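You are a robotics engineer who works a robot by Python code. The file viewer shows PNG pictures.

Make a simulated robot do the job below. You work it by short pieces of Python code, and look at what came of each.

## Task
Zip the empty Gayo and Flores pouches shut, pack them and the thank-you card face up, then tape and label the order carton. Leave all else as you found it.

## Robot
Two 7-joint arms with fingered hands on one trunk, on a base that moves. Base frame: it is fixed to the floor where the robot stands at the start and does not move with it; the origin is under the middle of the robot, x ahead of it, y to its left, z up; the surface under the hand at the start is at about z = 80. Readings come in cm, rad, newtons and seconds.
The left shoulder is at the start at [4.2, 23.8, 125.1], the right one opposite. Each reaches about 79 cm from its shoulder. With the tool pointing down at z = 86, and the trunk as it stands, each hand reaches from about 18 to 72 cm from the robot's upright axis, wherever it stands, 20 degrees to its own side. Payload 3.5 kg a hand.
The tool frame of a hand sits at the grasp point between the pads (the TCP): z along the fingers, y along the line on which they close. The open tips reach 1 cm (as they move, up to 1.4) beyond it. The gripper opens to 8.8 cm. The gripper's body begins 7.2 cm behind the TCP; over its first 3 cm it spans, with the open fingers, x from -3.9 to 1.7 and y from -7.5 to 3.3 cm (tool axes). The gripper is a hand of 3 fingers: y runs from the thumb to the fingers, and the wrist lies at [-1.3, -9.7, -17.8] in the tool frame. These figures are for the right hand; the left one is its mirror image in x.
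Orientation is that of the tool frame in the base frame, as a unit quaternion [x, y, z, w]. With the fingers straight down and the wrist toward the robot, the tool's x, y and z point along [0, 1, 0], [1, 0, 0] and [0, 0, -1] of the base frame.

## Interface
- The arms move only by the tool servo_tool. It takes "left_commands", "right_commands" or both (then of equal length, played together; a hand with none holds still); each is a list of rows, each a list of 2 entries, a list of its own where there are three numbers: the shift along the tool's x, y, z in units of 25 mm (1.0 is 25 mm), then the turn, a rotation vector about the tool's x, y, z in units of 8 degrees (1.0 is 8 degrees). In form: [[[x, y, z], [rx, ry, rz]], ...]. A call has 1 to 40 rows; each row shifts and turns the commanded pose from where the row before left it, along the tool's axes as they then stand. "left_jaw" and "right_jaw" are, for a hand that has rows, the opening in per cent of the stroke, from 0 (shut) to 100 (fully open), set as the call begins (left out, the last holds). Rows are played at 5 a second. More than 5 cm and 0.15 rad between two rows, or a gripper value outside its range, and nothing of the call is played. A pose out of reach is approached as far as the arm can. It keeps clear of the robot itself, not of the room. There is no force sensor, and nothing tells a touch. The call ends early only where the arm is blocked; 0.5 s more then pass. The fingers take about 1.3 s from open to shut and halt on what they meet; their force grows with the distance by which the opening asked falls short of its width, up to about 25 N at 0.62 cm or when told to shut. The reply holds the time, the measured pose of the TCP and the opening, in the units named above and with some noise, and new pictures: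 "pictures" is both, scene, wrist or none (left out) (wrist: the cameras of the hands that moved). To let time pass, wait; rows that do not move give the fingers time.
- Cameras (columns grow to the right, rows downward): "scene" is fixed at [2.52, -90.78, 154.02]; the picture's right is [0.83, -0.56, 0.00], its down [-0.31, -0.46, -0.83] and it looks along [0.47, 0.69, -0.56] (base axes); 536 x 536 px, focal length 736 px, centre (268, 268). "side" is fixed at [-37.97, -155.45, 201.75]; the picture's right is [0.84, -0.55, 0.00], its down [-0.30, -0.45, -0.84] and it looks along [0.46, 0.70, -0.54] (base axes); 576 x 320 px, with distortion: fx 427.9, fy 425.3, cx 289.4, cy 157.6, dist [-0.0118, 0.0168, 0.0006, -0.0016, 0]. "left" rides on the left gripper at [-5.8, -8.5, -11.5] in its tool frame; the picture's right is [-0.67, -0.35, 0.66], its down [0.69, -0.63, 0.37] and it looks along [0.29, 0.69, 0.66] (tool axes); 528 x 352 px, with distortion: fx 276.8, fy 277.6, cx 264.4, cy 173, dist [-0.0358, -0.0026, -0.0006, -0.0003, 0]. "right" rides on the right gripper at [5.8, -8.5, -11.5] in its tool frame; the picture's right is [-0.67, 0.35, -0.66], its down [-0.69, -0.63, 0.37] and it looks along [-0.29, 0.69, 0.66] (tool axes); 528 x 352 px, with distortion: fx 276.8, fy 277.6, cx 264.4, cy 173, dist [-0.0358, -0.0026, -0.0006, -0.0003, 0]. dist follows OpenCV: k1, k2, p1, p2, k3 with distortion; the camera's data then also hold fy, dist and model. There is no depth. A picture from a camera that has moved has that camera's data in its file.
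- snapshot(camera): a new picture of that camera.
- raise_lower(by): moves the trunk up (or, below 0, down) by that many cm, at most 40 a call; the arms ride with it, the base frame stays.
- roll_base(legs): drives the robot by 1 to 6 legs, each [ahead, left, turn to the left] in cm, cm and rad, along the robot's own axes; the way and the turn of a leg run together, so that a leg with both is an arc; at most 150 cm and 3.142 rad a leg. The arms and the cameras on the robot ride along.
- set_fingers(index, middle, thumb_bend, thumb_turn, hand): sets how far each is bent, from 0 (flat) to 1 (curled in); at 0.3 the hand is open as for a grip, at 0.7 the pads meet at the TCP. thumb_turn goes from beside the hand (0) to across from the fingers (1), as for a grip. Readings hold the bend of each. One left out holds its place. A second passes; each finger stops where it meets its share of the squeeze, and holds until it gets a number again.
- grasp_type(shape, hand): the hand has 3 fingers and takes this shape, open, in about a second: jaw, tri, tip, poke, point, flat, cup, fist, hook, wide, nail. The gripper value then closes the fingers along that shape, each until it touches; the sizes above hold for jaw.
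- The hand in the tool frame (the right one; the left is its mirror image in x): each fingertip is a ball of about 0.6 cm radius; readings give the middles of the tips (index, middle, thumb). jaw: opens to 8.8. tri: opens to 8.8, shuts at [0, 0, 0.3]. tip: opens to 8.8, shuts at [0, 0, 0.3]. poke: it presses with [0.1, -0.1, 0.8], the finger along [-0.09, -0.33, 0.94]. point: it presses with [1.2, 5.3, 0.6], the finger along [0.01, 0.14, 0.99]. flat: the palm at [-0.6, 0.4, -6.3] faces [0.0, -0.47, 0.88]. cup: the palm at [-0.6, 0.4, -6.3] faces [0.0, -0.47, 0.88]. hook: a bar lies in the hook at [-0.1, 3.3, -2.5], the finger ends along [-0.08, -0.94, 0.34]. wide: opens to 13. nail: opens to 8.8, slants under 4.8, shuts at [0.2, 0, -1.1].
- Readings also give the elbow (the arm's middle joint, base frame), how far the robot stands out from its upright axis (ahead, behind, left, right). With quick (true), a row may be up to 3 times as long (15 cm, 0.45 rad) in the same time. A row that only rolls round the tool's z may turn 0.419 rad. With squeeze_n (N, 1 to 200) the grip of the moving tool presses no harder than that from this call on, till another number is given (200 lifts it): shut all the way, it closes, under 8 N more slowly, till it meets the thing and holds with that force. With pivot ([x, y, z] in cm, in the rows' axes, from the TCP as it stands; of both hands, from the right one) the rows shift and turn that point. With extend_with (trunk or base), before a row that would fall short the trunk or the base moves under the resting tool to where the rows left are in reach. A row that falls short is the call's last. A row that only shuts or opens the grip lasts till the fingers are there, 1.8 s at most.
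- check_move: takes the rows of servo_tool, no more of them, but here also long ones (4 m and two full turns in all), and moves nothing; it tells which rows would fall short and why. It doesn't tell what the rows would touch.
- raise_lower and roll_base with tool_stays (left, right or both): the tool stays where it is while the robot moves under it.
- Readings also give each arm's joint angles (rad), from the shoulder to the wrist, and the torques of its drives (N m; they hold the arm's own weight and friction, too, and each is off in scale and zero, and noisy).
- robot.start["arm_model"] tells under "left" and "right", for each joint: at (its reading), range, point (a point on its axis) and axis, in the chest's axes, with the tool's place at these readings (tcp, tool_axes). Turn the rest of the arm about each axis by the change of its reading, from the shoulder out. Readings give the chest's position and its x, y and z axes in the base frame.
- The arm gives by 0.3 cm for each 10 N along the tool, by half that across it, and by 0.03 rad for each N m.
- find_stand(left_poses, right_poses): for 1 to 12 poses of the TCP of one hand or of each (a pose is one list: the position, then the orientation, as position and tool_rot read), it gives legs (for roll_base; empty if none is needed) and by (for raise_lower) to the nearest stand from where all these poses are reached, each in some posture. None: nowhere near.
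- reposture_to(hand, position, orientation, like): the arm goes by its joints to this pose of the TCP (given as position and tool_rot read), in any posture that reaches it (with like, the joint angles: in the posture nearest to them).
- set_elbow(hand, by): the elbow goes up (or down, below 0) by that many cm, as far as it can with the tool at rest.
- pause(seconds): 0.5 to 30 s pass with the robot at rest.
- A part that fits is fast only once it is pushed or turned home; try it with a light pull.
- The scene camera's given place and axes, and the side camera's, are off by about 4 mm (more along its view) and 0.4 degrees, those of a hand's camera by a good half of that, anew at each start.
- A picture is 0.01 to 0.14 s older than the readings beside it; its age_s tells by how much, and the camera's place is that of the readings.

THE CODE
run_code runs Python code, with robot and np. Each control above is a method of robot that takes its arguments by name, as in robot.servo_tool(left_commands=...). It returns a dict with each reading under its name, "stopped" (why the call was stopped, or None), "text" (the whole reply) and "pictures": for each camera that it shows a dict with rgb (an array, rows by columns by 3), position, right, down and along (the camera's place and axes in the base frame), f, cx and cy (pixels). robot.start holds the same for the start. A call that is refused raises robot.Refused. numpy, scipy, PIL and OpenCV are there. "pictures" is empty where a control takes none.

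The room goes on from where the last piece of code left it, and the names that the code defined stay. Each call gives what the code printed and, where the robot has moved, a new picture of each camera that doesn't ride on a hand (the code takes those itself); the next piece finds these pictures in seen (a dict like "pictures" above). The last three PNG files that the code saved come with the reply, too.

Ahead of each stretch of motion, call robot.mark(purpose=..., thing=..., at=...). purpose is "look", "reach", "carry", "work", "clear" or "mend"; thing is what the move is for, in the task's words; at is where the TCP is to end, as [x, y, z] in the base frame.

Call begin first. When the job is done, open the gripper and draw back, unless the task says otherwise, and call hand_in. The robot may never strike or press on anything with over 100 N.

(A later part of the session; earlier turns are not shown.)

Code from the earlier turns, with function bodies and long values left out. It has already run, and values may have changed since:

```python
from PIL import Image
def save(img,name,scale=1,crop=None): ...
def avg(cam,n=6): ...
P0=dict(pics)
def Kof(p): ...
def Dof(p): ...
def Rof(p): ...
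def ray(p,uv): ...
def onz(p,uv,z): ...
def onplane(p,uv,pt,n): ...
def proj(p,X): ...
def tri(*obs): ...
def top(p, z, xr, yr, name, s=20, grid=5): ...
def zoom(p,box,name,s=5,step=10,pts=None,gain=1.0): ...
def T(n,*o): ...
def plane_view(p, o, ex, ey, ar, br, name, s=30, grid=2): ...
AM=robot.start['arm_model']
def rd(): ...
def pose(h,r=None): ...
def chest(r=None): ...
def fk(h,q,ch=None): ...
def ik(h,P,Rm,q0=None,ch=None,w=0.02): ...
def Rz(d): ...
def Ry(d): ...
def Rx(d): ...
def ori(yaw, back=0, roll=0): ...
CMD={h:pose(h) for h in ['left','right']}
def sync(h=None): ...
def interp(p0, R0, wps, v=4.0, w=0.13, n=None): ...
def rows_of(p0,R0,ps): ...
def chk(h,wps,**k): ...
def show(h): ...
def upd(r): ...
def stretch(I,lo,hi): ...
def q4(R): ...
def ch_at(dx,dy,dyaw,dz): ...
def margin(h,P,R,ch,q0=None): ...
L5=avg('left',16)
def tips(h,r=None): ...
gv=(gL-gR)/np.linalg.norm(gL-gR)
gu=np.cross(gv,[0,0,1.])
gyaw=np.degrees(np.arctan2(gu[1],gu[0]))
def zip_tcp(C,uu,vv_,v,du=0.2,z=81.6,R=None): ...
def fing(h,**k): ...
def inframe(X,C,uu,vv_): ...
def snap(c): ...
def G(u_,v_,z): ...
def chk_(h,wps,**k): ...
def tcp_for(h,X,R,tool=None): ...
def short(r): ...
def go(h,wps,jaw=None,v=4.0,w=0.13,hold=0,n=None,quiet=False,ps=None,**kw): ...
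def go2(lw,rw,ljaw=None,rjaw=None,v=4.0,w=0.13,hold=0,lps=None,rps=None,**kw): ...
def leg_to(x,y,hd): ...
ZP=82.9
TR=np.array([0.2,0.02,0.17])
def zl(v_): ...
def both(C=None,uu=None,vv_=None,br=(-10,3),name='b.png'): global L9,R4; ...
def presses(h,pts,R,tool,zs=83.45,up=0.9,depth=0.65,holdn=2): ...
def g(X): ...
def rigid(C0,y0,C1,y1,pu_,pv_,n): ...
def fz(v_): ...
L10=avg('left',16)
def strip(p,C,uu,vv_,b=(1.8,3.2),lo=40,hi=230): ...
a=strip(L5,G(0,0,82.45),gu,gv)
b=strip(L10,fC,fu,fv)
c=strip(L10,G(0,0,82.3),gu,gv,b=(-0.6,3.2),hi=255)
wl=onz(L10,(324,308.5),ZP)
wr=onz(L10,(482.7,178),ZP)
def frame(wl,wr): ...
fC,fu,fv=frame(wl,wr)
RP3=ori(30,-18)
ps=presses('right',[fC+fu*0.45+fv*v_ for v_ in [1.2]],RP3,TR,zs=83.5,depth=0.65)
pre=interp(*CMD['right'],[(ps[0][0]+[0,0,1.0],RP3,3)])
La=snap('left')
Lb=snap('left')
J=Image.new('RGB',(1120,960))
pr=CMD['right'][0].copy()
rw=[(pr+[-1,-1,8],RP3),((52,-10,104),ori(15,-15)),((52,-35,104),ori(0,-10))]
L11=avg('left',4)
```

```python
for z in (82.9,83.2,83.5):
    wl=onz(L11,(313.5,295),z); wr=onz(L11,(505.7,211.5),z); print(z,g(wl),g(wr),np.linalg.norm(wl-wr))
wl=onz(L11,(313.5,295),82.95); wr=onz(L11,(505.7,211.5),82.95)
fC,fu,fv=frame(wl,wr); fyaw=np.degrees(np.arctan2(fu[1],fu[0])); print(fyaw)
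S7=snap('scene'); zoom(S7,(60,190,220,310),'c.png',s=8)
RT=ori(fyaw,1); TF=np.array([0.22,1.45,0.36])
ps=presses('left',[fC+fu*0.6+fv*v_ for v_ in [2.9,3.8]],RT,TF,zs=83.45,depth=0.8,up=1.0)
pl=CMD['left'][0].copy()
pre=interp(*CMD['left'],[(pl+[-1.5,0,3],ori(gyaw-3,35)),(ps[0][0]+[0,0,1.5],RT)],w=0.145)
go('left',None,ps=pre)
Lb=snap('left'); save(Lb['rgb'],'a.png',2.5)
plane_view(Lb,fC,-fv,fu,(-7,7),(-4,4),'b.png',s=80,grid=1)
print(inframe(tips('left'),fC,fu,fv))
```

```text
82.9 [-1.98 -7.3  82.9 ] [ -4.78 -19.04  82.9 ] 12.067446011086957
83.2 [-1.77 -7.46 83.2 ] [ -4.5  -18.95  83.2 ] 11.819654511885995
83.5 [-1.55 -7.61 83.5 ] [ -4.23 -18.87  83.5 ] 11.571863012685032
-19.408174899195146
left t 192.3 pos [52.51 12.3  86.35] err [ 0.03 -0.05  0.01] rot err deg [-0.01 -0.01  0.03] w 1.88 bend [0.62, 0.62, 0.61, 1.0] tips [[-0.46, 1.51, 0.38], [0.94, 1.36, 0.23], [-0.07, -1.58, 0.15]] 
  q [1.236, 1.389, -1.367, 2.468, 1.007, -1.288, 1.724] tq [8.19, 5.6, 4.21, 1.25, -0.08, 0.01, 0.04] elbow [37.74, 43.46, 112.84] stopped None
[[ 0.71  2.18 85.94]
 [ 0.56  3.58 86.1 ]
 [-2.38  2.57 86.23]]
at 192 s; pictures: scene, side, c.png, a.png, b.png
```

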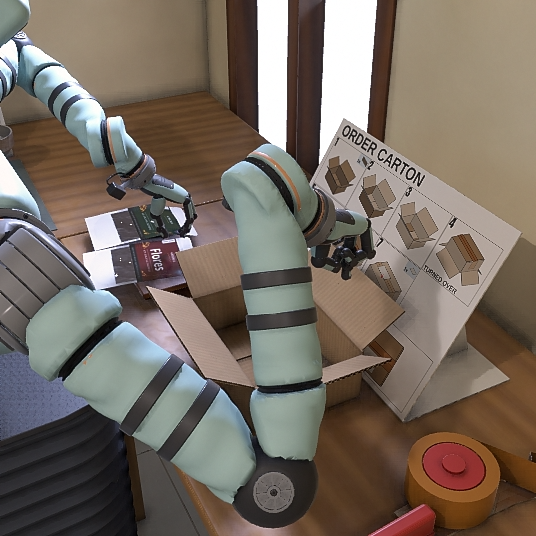

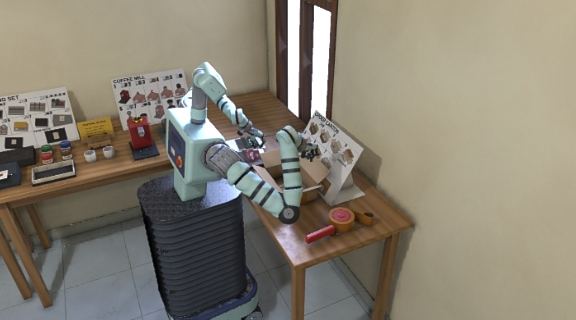

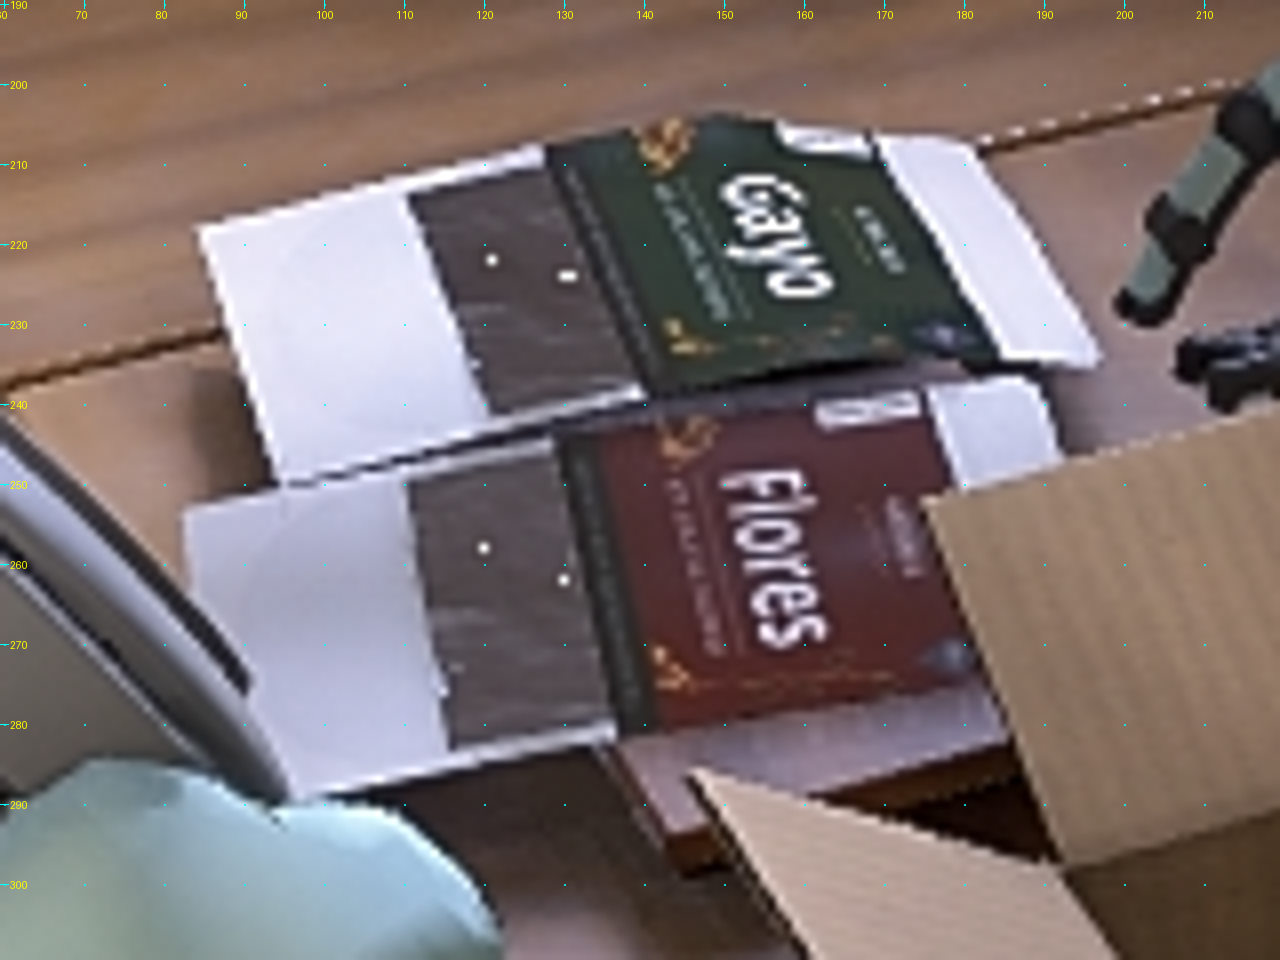

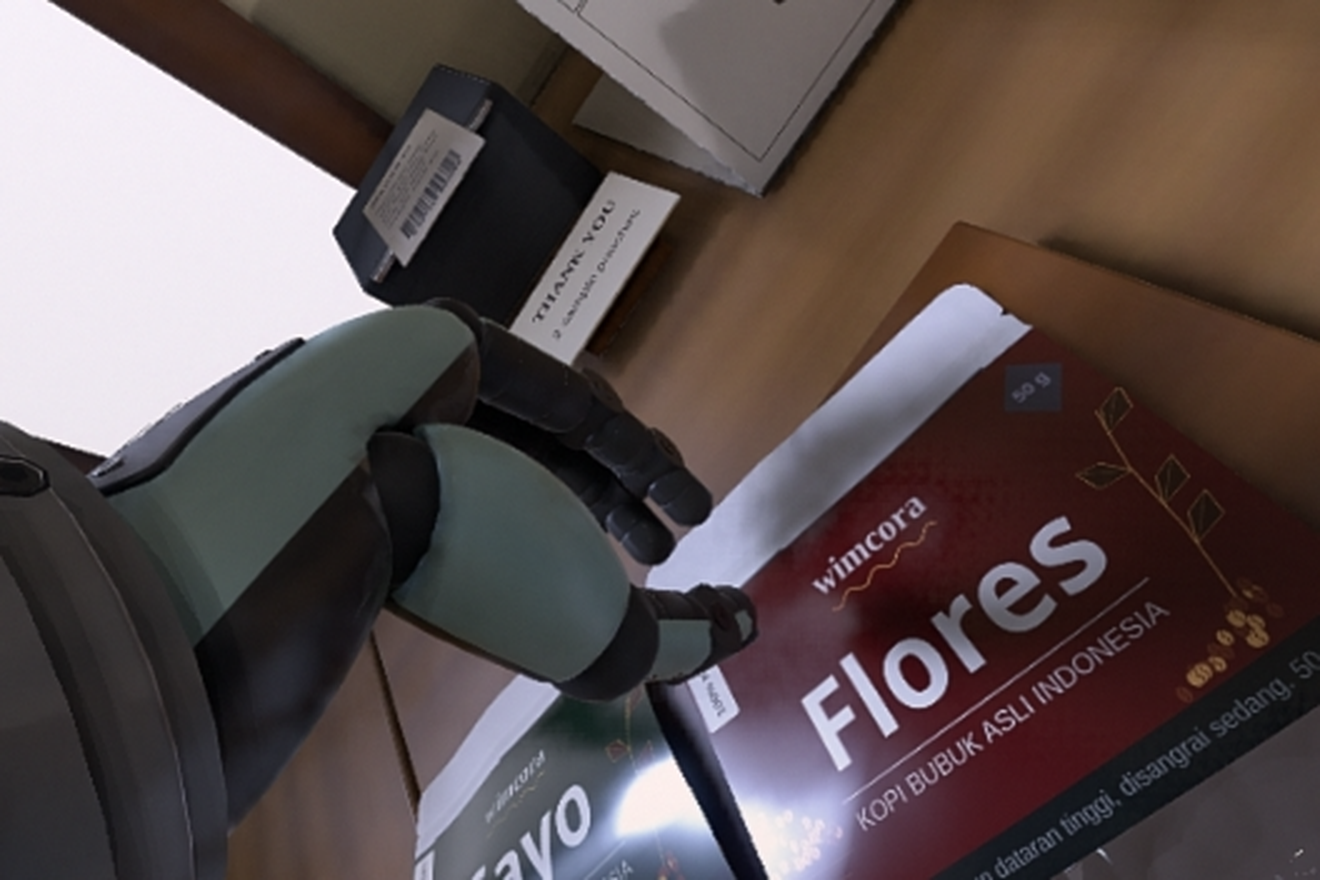

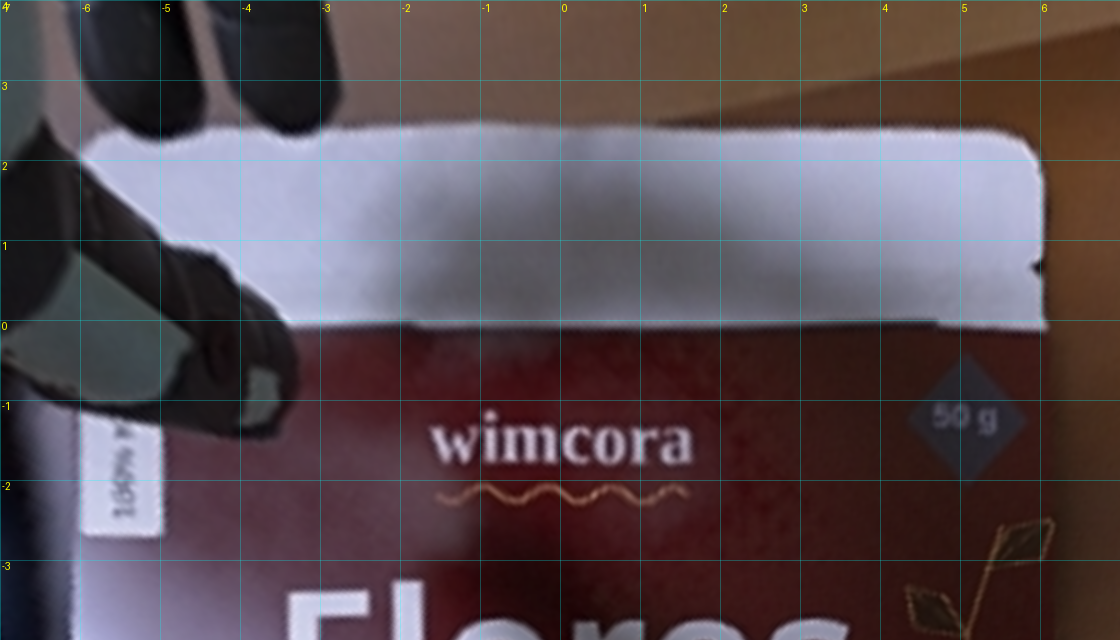

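```python
import time
S=avg('scene',3); L=avg('left',3); Sd=avg('side',3)
save(S['rgb'],'s.png',2); save(L['rgb'],'l.png',2); save(Sd['rgb'],'sd.png',2)
show('left'); show('right')
```

```text
left t 192.3 pos [52.51 12.3  86.35] err [ 0.03 -0.05  0.01] rot err deg [-0.01 -0.01  0.03] w 1.88 bend [0.62, 0.62, 0.61, 1.0] tips [[-0.46, 1.51, 0.38], [0.94, 1.36, 0.23], [-0.07, -1.58, 0.15]] 
  q [1.236, 1.389, -1.367, 2.468, 1.007, -1.288, 1.724] tq [8.19, 5.6, 4.21, 1.25, -0.08, 0.01, 0.04] elbow [37.74, 43.46, 112.84] stopped None
right t 192.3 pos [ 52.   -34.97 103.84] err [ 0.    0.03 -0.16] rot err deg [-0.09 -0.15  0.15] w 0.01 bend [0.71, 0.93, 1.0, 1.0] tips [[0.19, -0.11, 0.22], [-0.73, -0.27, -3.89], [0.49, -0.3, -3.48]] 
  q [0.66, 0.841, 0.225, 2.452, 1.951, -2.602, 1.682] tq [6.66, 4.25, 3.89, 1.26, -0.16, -0.02, 0.1] elbow [30.34, -50.12, 96.27] stopped None
at 192 s; pictures: s.png, l.png, sd.png
```

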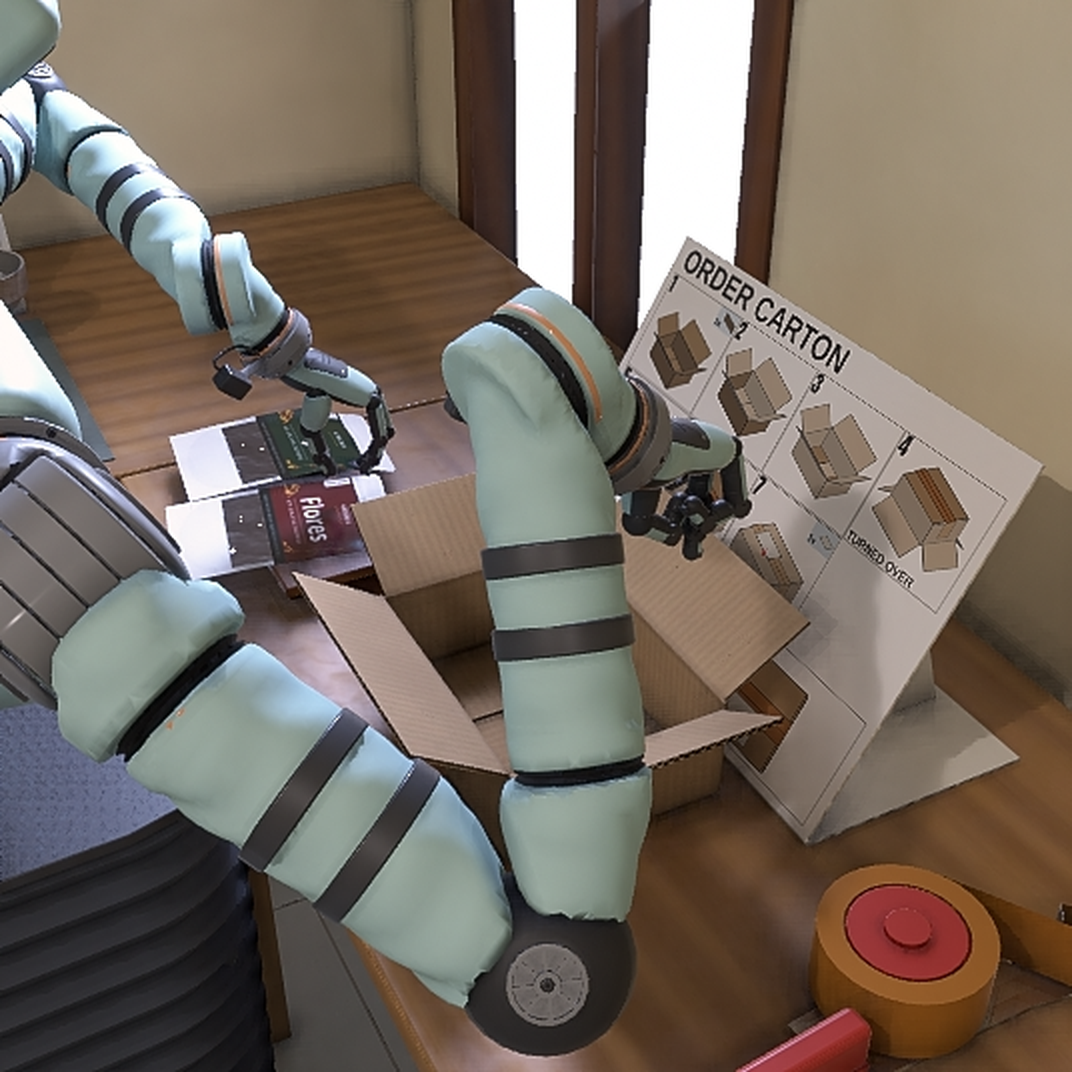

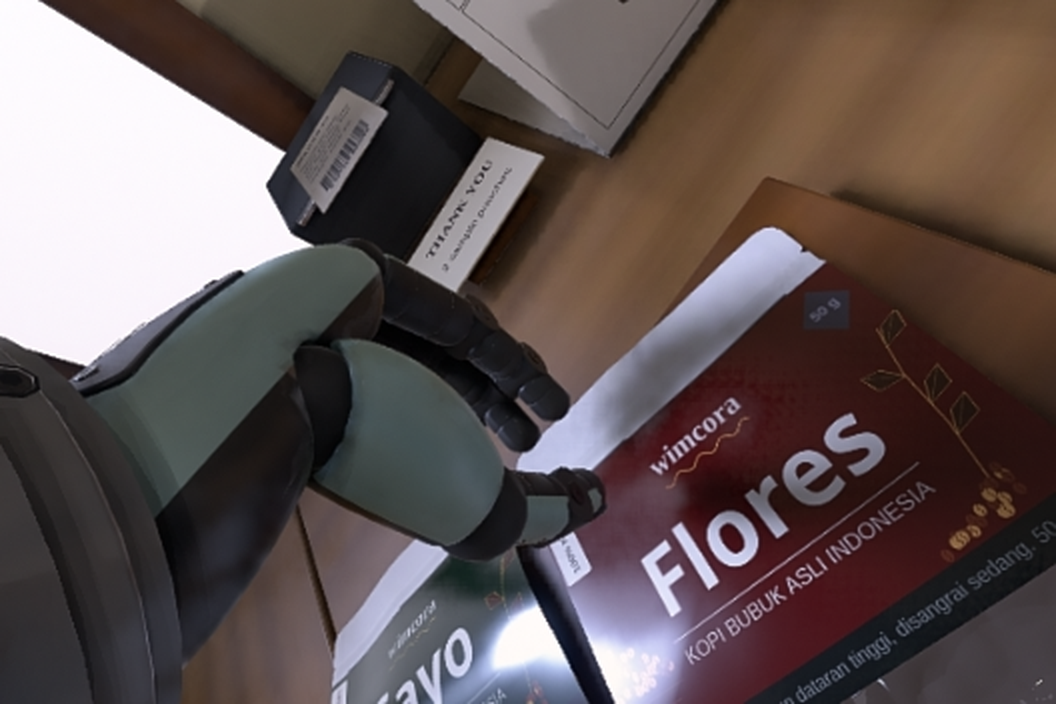

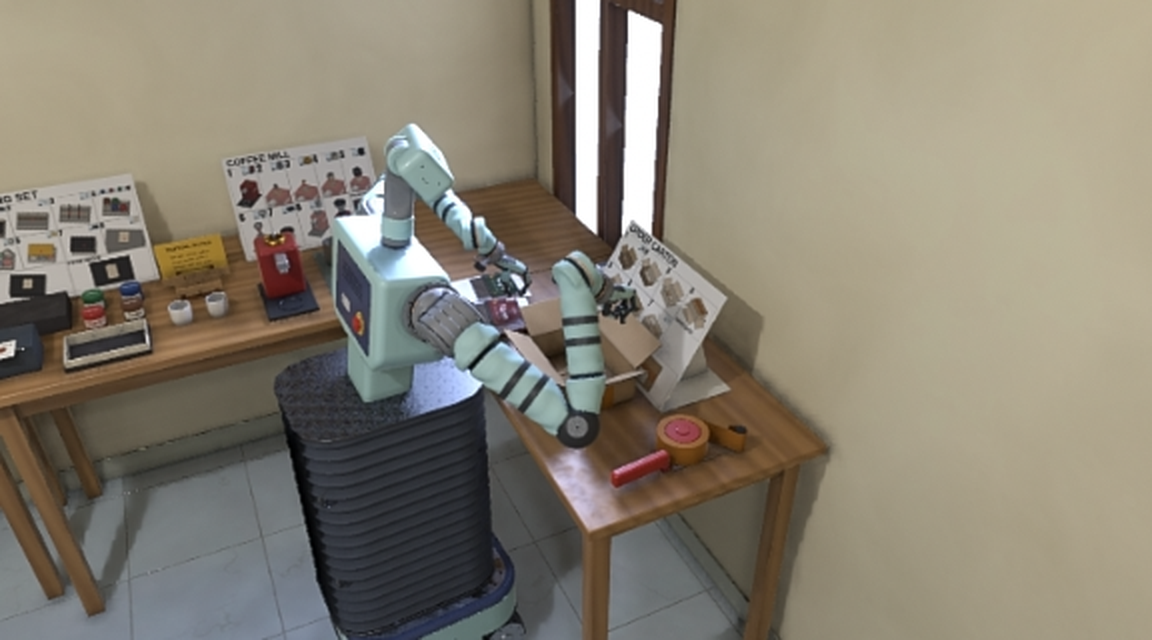

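```python
print(TF, fC, fu, fv, fyaw)
ps=presses('left',[fC+fu*0.6+fv*v for v in [2.9,3.8]],RT,TF,zs=83.45,depth=0.8,up=1.0)
print([np.round(p[0],2) for p in ps])
robot.mark(purpose='work',thing='Flores pouch zip',at=ps[-1][0].tolist())
r=go('left',None,ps=ps)
both(fC,fu,fv,(-8,4))
```

```text
[0.22 1.45 0.36] [52.38  9.54 82.95] [ 0.94 -0.33  0.  ] [0.33 0.94 0.  ] -19.408174899195146
[array([52.48, 12.35, 84.84]), array([52.48, 12.35, 83.04]), array([52.48, 12.35, 83.04]), array([52.48, 12.35, 83.04]), array([52.48, 12.35, 84.84]), array([52.78, 13.2 , 84.84]), array([52.78, 13.2 , 83.04]), array([52.78, 13.2 , 83.04]), array([52.78, 13.2 , 83.04]), array([52.78, 13.2 , 84.84])]
left t 195.3 pos [52.8  13.2  84.85] err [0.02 0.   0.01] rot err deg [0.02 0.15 0.03] w 1.55 bend [0.61, 0.62, 0.63, 1.0] tips [[-0.51, 1.49, 0.44], [0.93, 1.5, 0.26], [-0.01, -1.49, 0.32]] 
  q [1.213, 1.4, -1.393, 2.44, 0.953, -1.23, 1.698] tq [7.61, 6.09, 4.35, 1.35, -0.32, 0.12, 0.06] elbow [37.52, 44.17, 112.31] stopped None
at 195 s; pictures: scene, side, b.png
```

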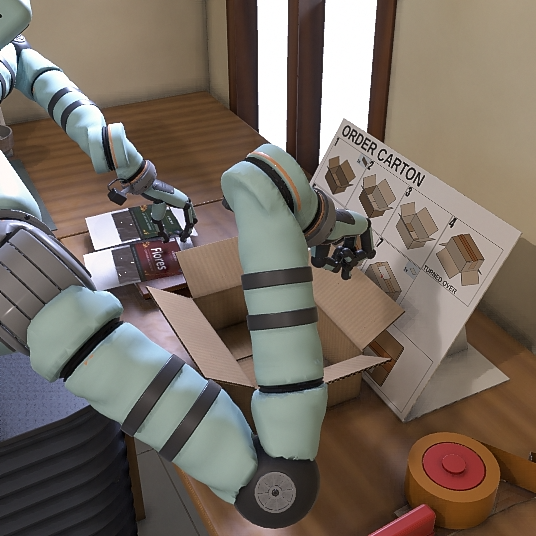

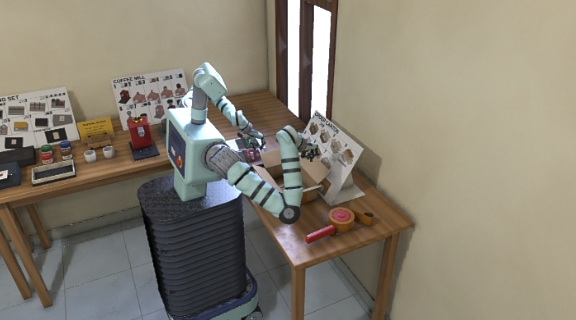

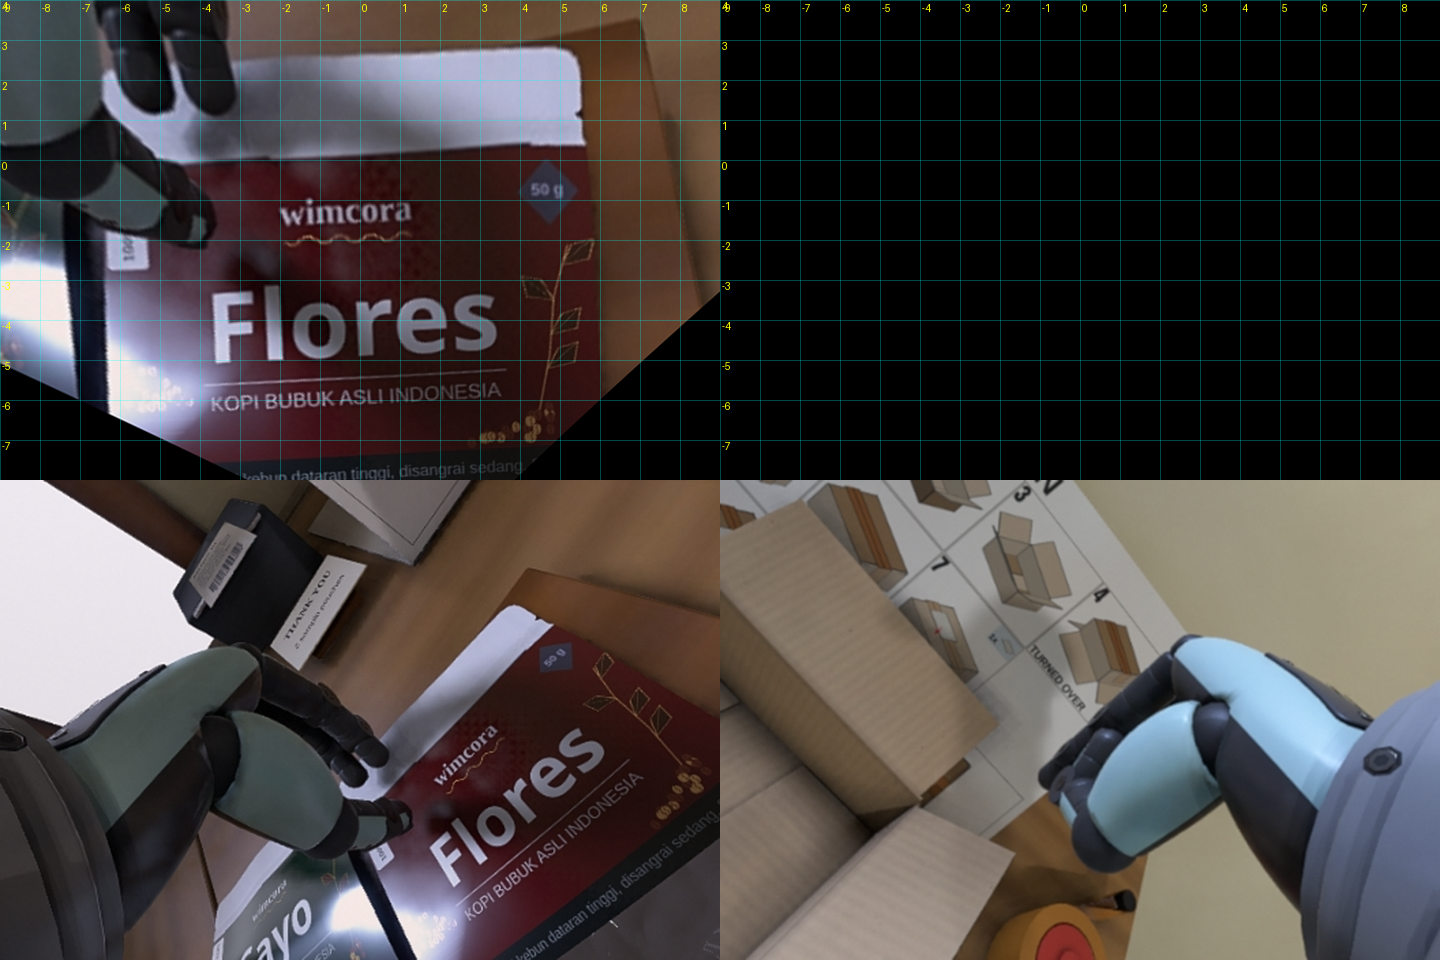

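```python
am=robot.start['arm_model']['left']
print([ (j['range']) for j in am['joints']] if 'joints' in am else am)
print({k:v for k,v in rd().items() if k not in('pictures','text')})
```

```text
{'at': [0.96377, 0.40003, -0.48084, 1.67255, 1.14895, -2.13995, 1.48615], 'range': [[-1.15192, 2.96706], [-0.40143, 2.56563], [-2.56563, 2.56563], [0.03491, 2.51327], [-2.86234, 2.86234], [-2.86234, 2.86234], [-3.00197, 3.00197]], 'point': [[3.7, 17.29, 0.11], [5.33, 23.78, 0.93], [12.73, 26.16, -3.68], [31.55, 29.83, -12.9], [38.23, 24.27, -8.86], [47.1, 11.23, 2.51], [50.64, 11.23, -1.7]], 'axis': [[0.0007, -0.9553, -0.2956], [0.5686, -0.2428, 0.786], [-0.8185, -0.2631, 0.5108], [-0.1896, -0.7155, -0.6724], [-0.4564, 0.6705, -0.5849], [-0.9823, -0.0731, -0.1726], [-0.6436, 0.0, 0.7653]], 'slides': [False, False, False, False, False, False, False], 'tcp': [57.73, 9.96, -14.73], 'tool_axes': [[0.0, 1.0, 0.0], [0.9986, 0.0, 0.0534], [0.0534, 0.0, -0.9986]]}
{'stopped': None, 'time_s': 195.3, 'left_position': [52.8, 13.2, 84.85], 'left_tool_rot': [0.816, 0.578, -0.006, -0.008], 'left_width': 1.55, 'left_shape': 'jaw', 'left_bend': [0.61, 0.62, 0.63, 1.0], 'left_fingertips': [[-0.51, 1.49, 0.44], [0.93, 1.5, 0.26], [-0.01, -1.49, 0.32]], 'left_joint angles': [1.213, 1.4, -1.393, 2.44, 0.953, -1.23, 1.698], 'left_joint torques': [7.61, 6.09, 4.35, 1.35, -0.32, 0.12, 0.06], 'left_elbow': [37.52, 44.17, 112.31], 'right_position': [51.97, -34.95, 103.87], 'right_tool_rot': [0.703, 0.705, 0.062, 0.063], 'right_width': 0.01, 'right_shape': 'poke', 'right_bend': [0.71, 0.93, 1.0, 1.0], 'right_fingertips': [[0.19, -0.11, 0.22], [-0.73, -0.27, -3.89], [0.49, -0.3, -3.48]], 'right_joint angles': [0.665, 0.852, 0.227, 2.452, 1.96, -2.599, 1.689], 'right_joint torques': [6.24, 4.45, 3.72, 1.0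, -0.28, -0.03, 0.08], 'right_elbow': [30.45, -50.35, 96.46], "left joints allow a turn about the tool's z of": [0.524, -0.873], 'trunk travel left (down, up)': [-20.1, 25.4], 'robot x, y, heading': [10.85, -3.92, -0.063], 'stands out': [46.6, 25.2, 56.3, 52.5], 'chest position': [13.04, -4.12, 112.1], 'chest axes': [[0.9825, -0.0655, -0.1745], [0.0665, 0.9978, 0.0], [0.1741, -0.0116, 0.9847]]}
at 195 s; pictures: none, as the robot has not moved
```

```python
ch=chest()
q0=rd()['left_joint angles']
lo,hi=np.array(AM['left']['range']).T
def rep(h,P,R,q0,ch=None):
    lo,hi=np.array(AM[h]['range']).T
    q,e=ik(h,np.array(P,float),R,q0=q0,ch=ch); pts=fk(h,q,ch)[2]
    return q,'e %.1f q %s marg %.2f elbow %s wrist %s'%(e,np.round(q,2),np.min(np.minimum(q-lo,hi-q)),np.round(pts[3],0),np.round(pts[5],0))
for nm,P in [('flores',(56.5,8.5,82.6)),('gayo',(58.5,22,82.4))]:
  for yaw in [-50,-35,-20,-8,10]:
    for b in [45,55]:
        q=q0
        for s in np.linspace(0.2,1,5):
            q,t=rep('left',np.array(P),ori(-19+(yaw+19)*s,b*s),q)
        print(nm,yaw,b,t)
for nm,P,yaws in [('zipleft',(52,-15,87),[50,65,82]),('zipright',(50,-26,87),[-70,-85,-98])]:
  for yaw in yaws:
    for b in [15,35,55]:
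        q=q0
        for s in np.linspace(0.2,1,5):
            q,t=rep('left',np.array([53,13,90])*(1-s)+np.array(P)*s,ori(-19+(yaw+19)*s,b*s),q)
        print(nm,yaw,b,t)
```

```text
flores -50 45 e 0.0 q [ 1.54  0.82 -1.54  1.64  2.06 -1.65  0.82] marg 0.80 elbow [ 49.  29. 111.] wrist [ 61.   5. 102.]
flores -50 55 e 0.0 q [ 1.57  0.71 -1.59  1.47  2.23 -1.83  0.84] marg 0.63 elbow [ 50.  26. 111.] wrist [ 63.   2. 101.]
flores -35 45 e 0.0 q [ 1.52  0.85 -1.52  1.62  2.09 -1.64  1.03] marg 0.78 elbow [ 49.  30. 111.] wrist [ 62.   6. 102.]
flores -35 55 e 0.0 q [ 1.55  0.74 -1.56  1.44  2.28 -1.82  1.02] marg 0.59 elbow [ 50.  27. 110.] wrist [ 65.   4. 101.]
flores -20 45 e 0.0 q [ 1.5   0.88 -1.5   1.62  2.1  -1.63  1.24] marg 0.76 elbow [ 48.  31. 111.] wrist [ 62.   8. 102.]
flores -20 55 e 0.0 q [ 1.52  0.78 -1.53  1.43  2.31 -1.79  1.2 ] marg 0.55 elbow [ 49.  28. 110.] wrist [ 65.   7. 101.]
flores -8 45 e 0.0 q [ 1.48  0.91 -1.48  1.64  2.1  -1.61  1.42] marg 0.76 elbow [ 48.  32. 111.] wrist [ 62.   9. 102.]
flores -8 55 e 0.0 q [ 1.49  0.83 -1.5   1.44  2.32 -1.76  1.35] marg 0.54 elbow [ 49.  30. 110.] wrist [ 66.   9. 101.]
flores 10 45 e 0.0 q [ 1.44  0.96 -1.45  1.67  2.09 -1.57  1.7 ] marg 0.77 elbow [ 47.  34. 111.] wrist [ 62.  11. 102.]
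flores 10 55 e 0.0 q [ 1.44  0.9  -1.46  1.5   2.31 -1.67  1.58] marg 0.55 elbow [ 48.  32. 110.] wrist [ 65.  11. 101.]
gayo -50 45 e 0.0 q [ 1.47  1.13 -1.57  1.65  2.04 -1.56  0.49] marg 0.82 elbow [ 45.  37. 113.] wrist [ 63.  18. 102.]
gayo -50 55 e 0.0 q [ 1.51  1.01 -1.62  1.52  2.16 -1.76  0.56] marg 0.70 elbow [ 47.  34. 112.] wrist [ 65.  16. 101.]
gayo -35 45 e 0.0 q [ 1.47  1.14 -1.56  1.61  2.08 -1.56  0.68] marg 0.78 elbow [ 44.  38. 113.] wrist [ 64.  20. 102.]
gayo -35 55 e 0.0 q [ 1.5   1.02 -1.61  1.45  2.24 -1.76  0.72] marg 0.63 elbow [ 46.  35. 112.] wrist [ 67.  18. 101.]
gayo -20 45 e 0.0 q [ 1.45  1.16 -1.55  1.59  2.12 -1.55  0.89] marg 0.74 elbow [ 44.  38. 113.] wrist [ 64.  21. 102.]
gayo -20 55 e 0.0 q [ 1.47  1.04 -1.59  1.41  2.3  -1.75  0.89] marg 0.56 elbow [ 46.  35. 112.] wrist [ 67.  20. 101.]
gayo -8 45 e 0.0 q [ 1.43  1.18 -1.54  1.58  2.14 -1.53  1.05] marg 0.73 elbow [ 43.  39. 113.] wrist [ 64.  22. 102.]
gayo -8 55 e 0.0 q [ 1.45  1.07 -1.57  1.39  2.34 -1.73  1.02] marg 0.52 elbow [ 45.  36. 112.] wrist [ 68.  22. 101.]
gayo 10 45 e 0.0 q [ 1.4   1.22 -1.51  1.6   2.15 -1.5   1.31] marg 0.71 elbow [ 42.  40. 113.] wrist [ 64.  24. 102.]
gayo 10 55 e 0.0 q [ 1.41  1.13 -1.53  1.4   2.37 -1.67  1.24] marg 0.49 elbow [ 44.  38. 112.] wrist [ 67.  25. 101.]
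zipleft 50 15 e 0.0 q [ 2.22  0.15 -1.98  1.53  2.27 -1.4   2.98] marg 0.02 elbow [ 46.   5. 124.] wrist [ 48. -18. 107.]
zipleft 50 35 e 0.0 q [ 1.75  0.41 -1.51  1.6   2.06 -1.63  2.97] marg 0.03 elbow [ 51.  15. 114.] wrist [ 52. -12. 107.]
zipleft 50 55 e 0.0 q [ 1.6   0.53 -1.43  1.58  2.14 -1.4   2.65] marg 0.35 elbow [ 51.  20. 110.] wrist [ 57.  -7. 105.]
zipleft 65 15 e 0.0 q [ 2.38  0.03 -2.17  1.46  2.59 -1.25  2.98] marg 0.02 elbow [ 42.   1. 126.] wrist [ 49. -19. 107.]
zipleft 65 35 e 0.0 q [ 2.12  0.35 -1.95  1.62  2.28 -1.12  2.98] marg 0.02 elbow [ 48.  11. 123.] wrist [ 52. -12. 107.]
zipleft 65 55 e 0.0 q [ 1.61  0.57 -1.45  1.7   2.01 -1.3   2.97] marg 0.03 elbow [ 51.  22. 111.] wrist [ 55.  -6. 105.]
zipleft 82 15 e 1.6 q [ 2.45 -0.03 -2.3   1.44  2.84 -1.15  2.98] marg 0.02 elbow [ 40.  -0. 127.] wrist [ 50. -18. 107.]
zipleft 82 35 e 0.0 q [ 2.36  0.2  -2.22  1.63  2.61 -0.83  2.98] marg 0.02 elbow [ 44.   6. 128.] wrist [ 51. -13. 107.]
zipleft 82 55 e 0.0 q [ 2.16  0.47 -2.11  1.8   2.22 -0.53  2.98] marg 0.02 elbow [ 48.  15. 125.] wrist [ 52.  -6. 105.]
zipright -70 15 e 0.0 q [ 1.67  0.1  -1.33  1.33  1.67 -1.36  0.83] marg 0.50 elbow [ 48.   8. 109.] wrist [ 50. -21. 107.]
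zipright -70 35 e 0.0 q [ 1.78 -0.18 -1.31  0.79  2.03 -1.74  0.69] marg 0.22 elbow [ 44.  -0. 110.] wrist [ 52. -28. 107.]
zipright -70 55 e 3.2 q [ 1.91 -0.38 -1.57  0.39  2.46 -1.94  0.6 ] marg 0.02 elbow [ 39.  -5. 111.] wrist [ 52. -30. 106.]
zipright -85 15 e 0.0 q [ 1.65  0.09 -1.31  1.28  1.77 -1.34  0.48] marg 0.49 elbow [ 48.   7. 109.] wrist [ 51. -21. 107.]
zipright -85 35 e 0.0 q [ 1.78 -0.2  -1.31  0.78  2.04 -1.74  0.44] marg 0.20 elbow [ 43.  -1. 110.] wrist [ 51. -28. 107.]
zipright -85 55 e 3.1 q [ 1.93 -0.38 -1.57  0.46  2.39 -1.91  0.4 ] marg 0.02 elbow [ 39.  -5. 111.] wrist [ 50. -31. 106.]
zipright -98 15 e 0.0 q [ 1.65  0.07 -1.28  1.22  1.87 -1.36  0.19] marg 0.47 elbow [ 48.   7. 108.] wrist [ 52. -21. 107.]
zipright -98 35 e 0.0 q [ 1.78 -0.21 -1.31  0.78  2.05 -1.74  0.22] marg 0.20 elbow [ 43.  -1. 110.] wrist [ 51. -28. 107.]
zipright -98 55 e 2.7 q [ 1.94 -0.38 -1.57  0.52  2.33 -1.89  0.22] marg 0.02 elbow [ 39.  -5. 111.] wrist [ 49. -32. 106.]
at 195 s; pictures: none, as the robot has not moved
```

```python
fC=fC+fv*0.25+fu*0.2; fyaw=-16.7
fu=Rz(fyaw)@np.array([1.,0,0]); fv=Rz(fyaw)@np.array([0,1.,0])
RT=ori(fyaw,1)
ps=presses('left',[fC+fu*0.6+fv*4.35],RT,TF,zs=83.45,depth=0.8,up=1.0)
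robot.mark(purpose='work',thing='Flores pouch zip',at=ps[-1][0].tolist())
r=go('left',None,ps=ps)
def Z(p,z): return np.array([p[0],p[1],z],float)
a=fC-fu*4.0
b=a+fu*3.0
robot.mark(purpose='work',thing='Flores pouch (slide its top past the board edge)',at=Z(b,83.55).tolist())
r=go('left',[(Z(a,84.9),RT,3.0),(Z(a,83.53),RT,0.8),(Z(a,83.53),RT),(Z(b,83.53),RT,0.75),(Z(b,83.53),RT),(Z(b,85.2),RT,1.7)])
L9=snap('left')
plane_view(L9,fC,-fv,fu,(-9,9),(-6,8),'b.png',s=50,grid=1)
save(L9['rgb'],'l.png',2)
```

```text
left t 196.8 pos [52.98 13.71 84.72] err [-0.05 -0.2  -0.12] rot err deg [ 0.1   0.05 -0.13] w 1.68 bend [0.62, 0.6, 0.63, 1.0] tips [[-0.59, 1.59, 0.21], [0.9, 1.67, 0.37], [-0.12, -1.54, 0.32]] 
  q [1.197, 1.41, -1.382, 2.438, 0.953, -1.251, 1.733] tq [7.96, 5.94, 4.16, 1.45, -0.29, 0.06, 0.02] elbow [37.07, 44.16, 112.14] stopped None
STOPPED None [('left hand out of reach, approached as far as the arm can', 'row 2 (row 2: joint 4 at its end (1 is at the shoulder); short by 0.6 cm and 0.0 rad)')]
left t 198.1 pos [49.23 11.15 84.78] err [-2.47  1.15 -0.42] rot err deg [-0.14  0.58  0.03] w 1.68 bend [0.62, 0.62, 0.63, 1.0] tips [[-0.59, 1.59, 0.21], [0.94, 1.45, 0.35], [-0.05, -1.66, 0.27]] 
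  q [0.325, 0.665, -0.358, 2.513, 1.161, -2.129, 1.381] tq [6.16, 4.36, 2.61, 3.24, -0.27, 0.13, 0.07] elbow [27.71, 35.77, 87.96] stopped None
at 198 s; pictures: scene, side, b.png, l.png
```

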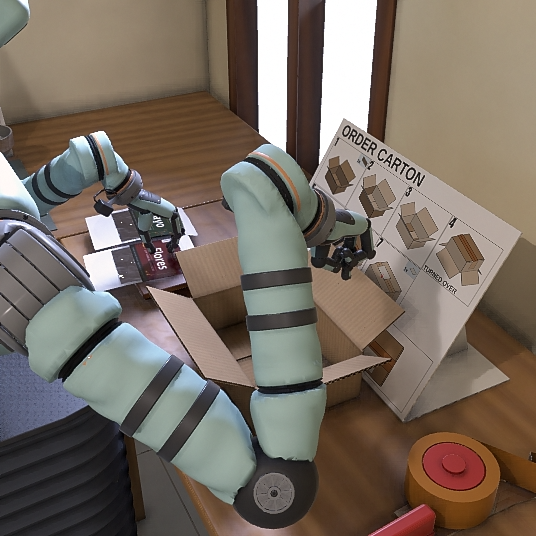

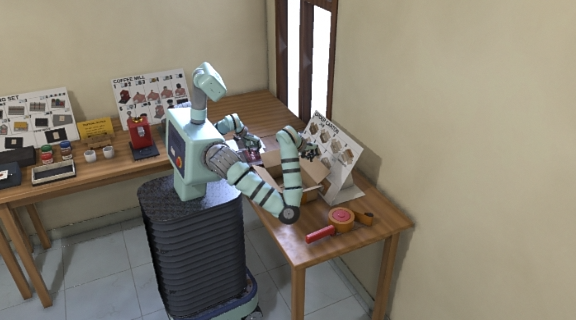

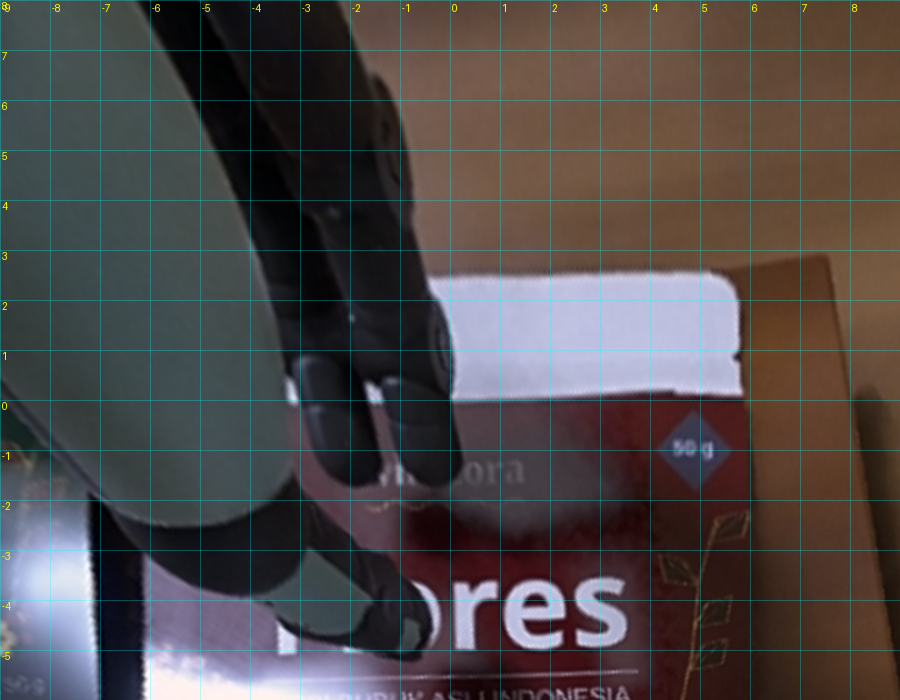

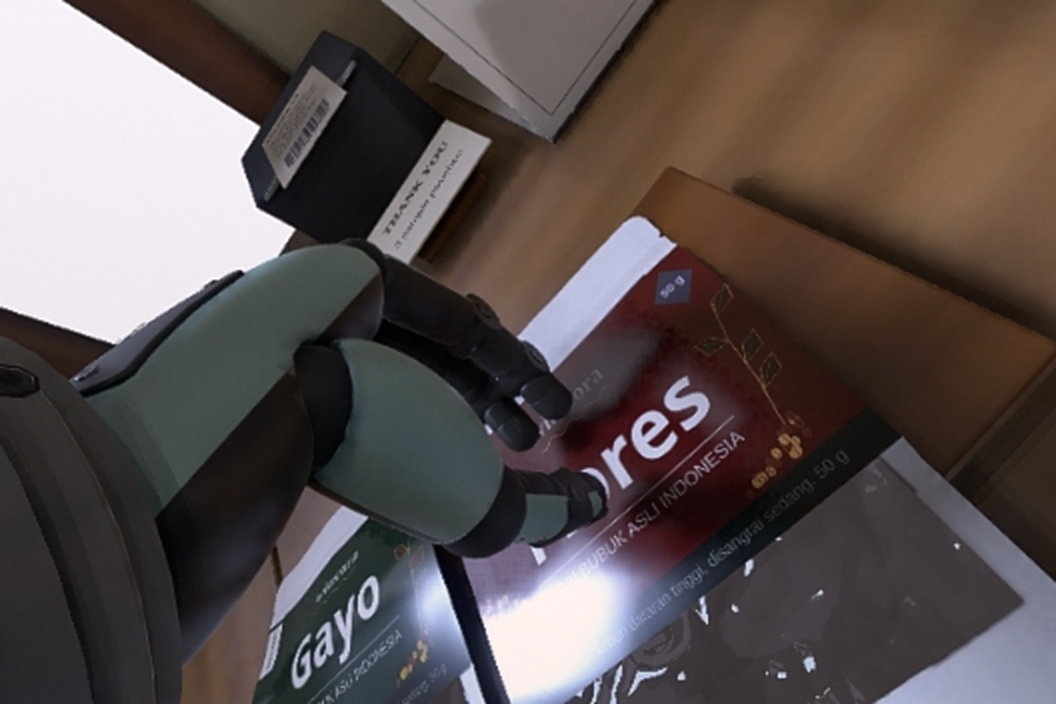

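```python
S=avg('scene',3); Sd=avg('side',3)
print(P0.keys() if isinstance(P0,dict) else type(P0))
S0=P0['S'] if isinstance(P0,dict) else P0[0]; Sd0=P0['Sd'] if isinstance(P0,dict) else P0[3]
J=Image.new('RGB',(1440,1200))
J.paste(zoom(S0,(0,80,180,260),None,s=4,step=20),(0,0)); J.paste(zoom(S,(0,80,180,260),None,s=4,step=20),(720,0))
J.paste(zoom(Sd0,(110,90,290,210),None,s=4,step=20),(0,720)); J.paste(zoom(Sd,(110,90,290,210),None,s=4,step=20),(720,720)); J.save('b.png')
```

```text
dict_keys(['scene', 'side', 'left', 'right'])
Traceback (most recent call last):
  File "code80", line 3, in <module>
    S0=P0['S'] if isinstance(P0,dict) else P0[0]; Sd0=P0['Sd'] if isinstance(P0,dict) else P0[3]
       ~~^^^^^
KeyError: 'S'
at 198 s; pictures: none, as the robot has not moved
```

```python
S0=P0['scene']; Sd0=P0['side']
J=Image.new('RGB',(1440,1200))
J.paste(zoom(S0,(0,80,180,260),None,s=4,step=20),(0,0)); J.paste(zoom(S,(0,80,180,260),None,s=4,step=20),(720,0))
J.paste(zoom(Sd0,(110,90,290,210),None,s=4,step=20),(0,720)); J.paste(zoom(Sd,(110,90,290,210),None,s=4,step=20),(720,720)); J.save('b.png')
print(proj(S,np.array([rd()['left_elbow']])), proj(Sd,np.array([rd()['left_elbow']])))
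```

```text
[[ -7.78 206.33]] [[194.88 138.32]]
at 198 s; pictures: b.png
```

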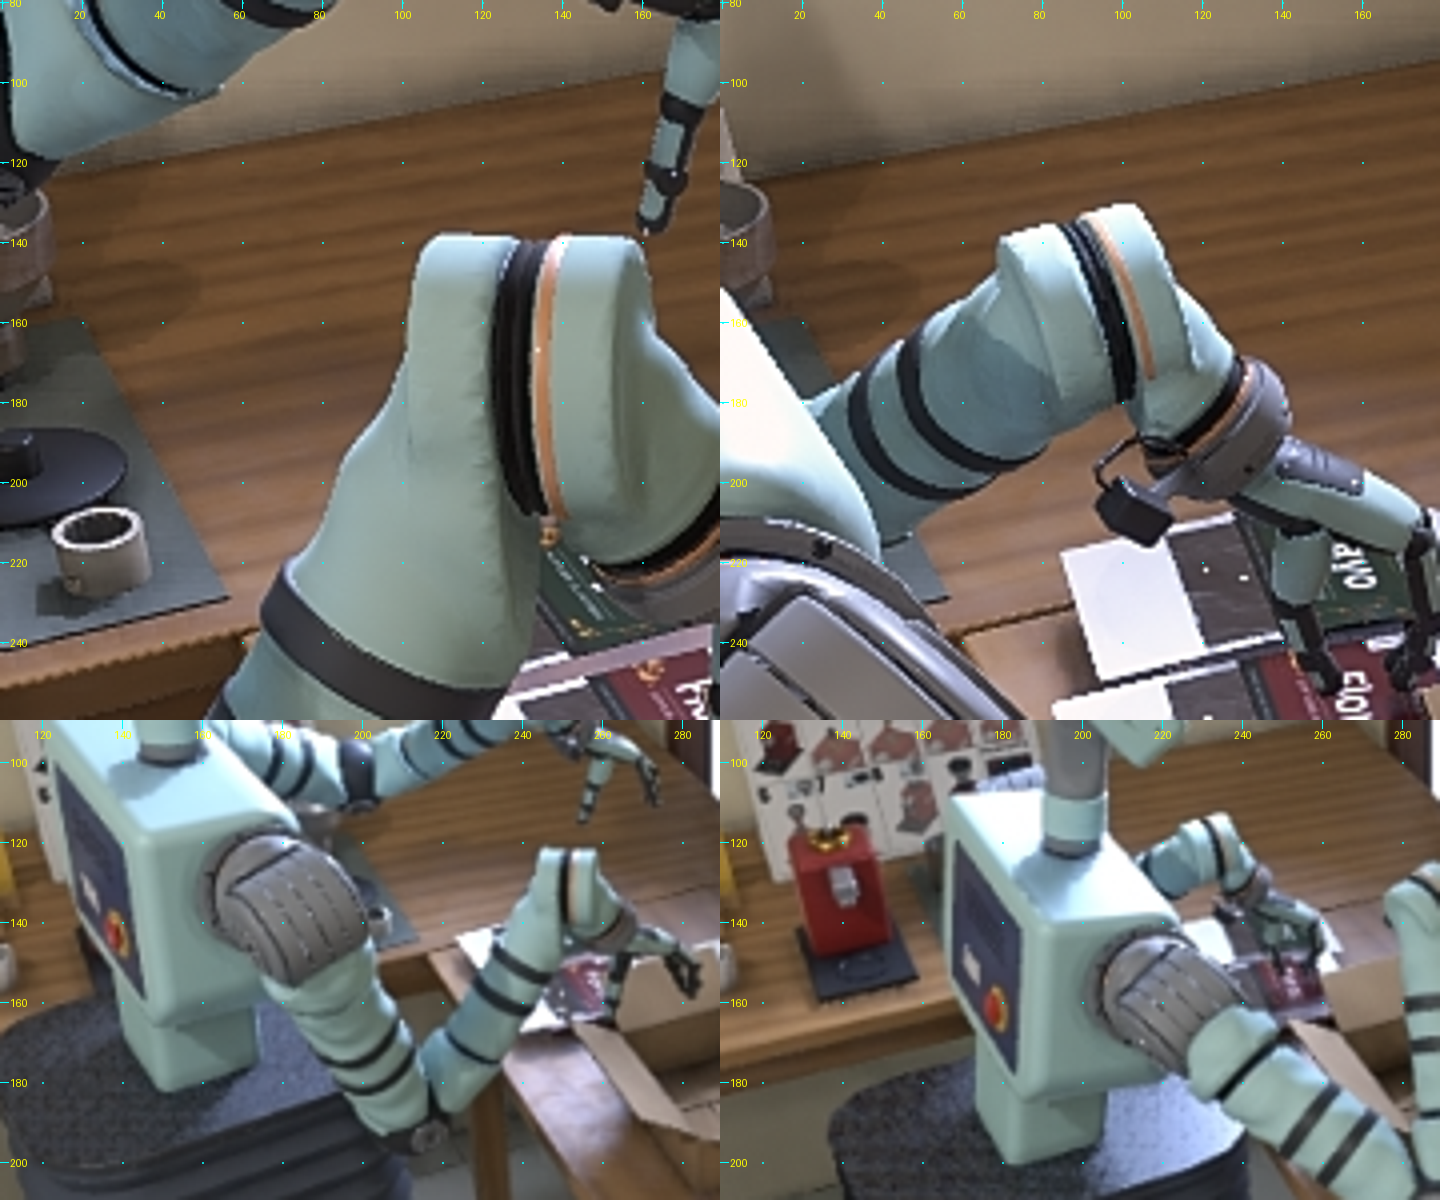

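```python
print('ring top', onz(S0,(24.5,211),84.0), 'ring base', onz(S0,(25,224),80.0), 'T', )
T('ring',(S0,(24.5,211)),(Sd0,(203.5,138)))
print('lid edge', onz(S0,(31,196),81.0), 'lid knob', onz(S0,(4,189),83.5))
q=np.array(rd()['left_joint angles']); print(np.round(fk('left',q)[2],1))
P,R=pose('left')
for dz in [0,3,6]:
  cp,cR=chest(); 
  for b in [1,12]:
    qq,t=rep('left',P,ori(fyaw,b),[1.2,1.4,-1.39,2.44,0.95,-1.25,1.7],(cp+[0,0,dz],cR)); print(dz,b,t)
```

```text
ring top [33.78 38.01 84.  ] ring base [33.89 40.2  80.  ] T
ring [35.34 43.83 81.3 ] [0.45 0.45]
lid edge [38.38 48.97 81.  ] lid knob [33.63 50.23 83.5 ]
[[ 17.6  12.8 111.6]
 [ 18.7  19.4 111.6]
 [ 20.6  24.8 104.6]
 [ 27.6  36.   87.9]
 [ 33.3  29.3  91.7]
 [ 40.4  15.2 103. ]
 [ 43.4  14.2  98.5]]
0 1 e 0.0 q [ 0.22  0.26 -0.17  2.49  1.07 -2.33  1.08] marg 0.02 elbow [23. 26. 82.] wrist [ 41.  15. 103.]
0 12 e 0.0 q [ 1.32  1.28 -1.43  2.43  1.25 -1.42  1.8 ] marg 0.08 elbow [ 40.  41. 112.] wrist [ 44.  14. 104.]
3 1 e 0.0 q [ 1.1   1.26 -1.42  2.48  0.83 -1.43  1.91] marg 0.03 elbow [ 39.  42. 111.] wrist [ 41.  15. 103.]
3 12 e 0.0 q [ 1.24  1.24 -1.45  2.39  1.14 -1.4   1.8 ] marg 0.12 elbow [ 41.  41. 113.] wrist [ 44.  14. 104.]
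6 1 e 0.0 q [ 1.03  1.22 -1.44  2.42  0.73 -1.4   1.91] marg 0.09 elbow [ 38.  42. 112.] wrist [ 41.  15. 103.]
6 12 e 0.0 q [ 1.17  1.2  -1.47  2.34  1.04 -1.37  1.79] marg 0.18 elbow [ 41.  41. 114.] wrist [ 44.  14. 104.]
at 198 s; pictures: none, as the robot has not moved
```

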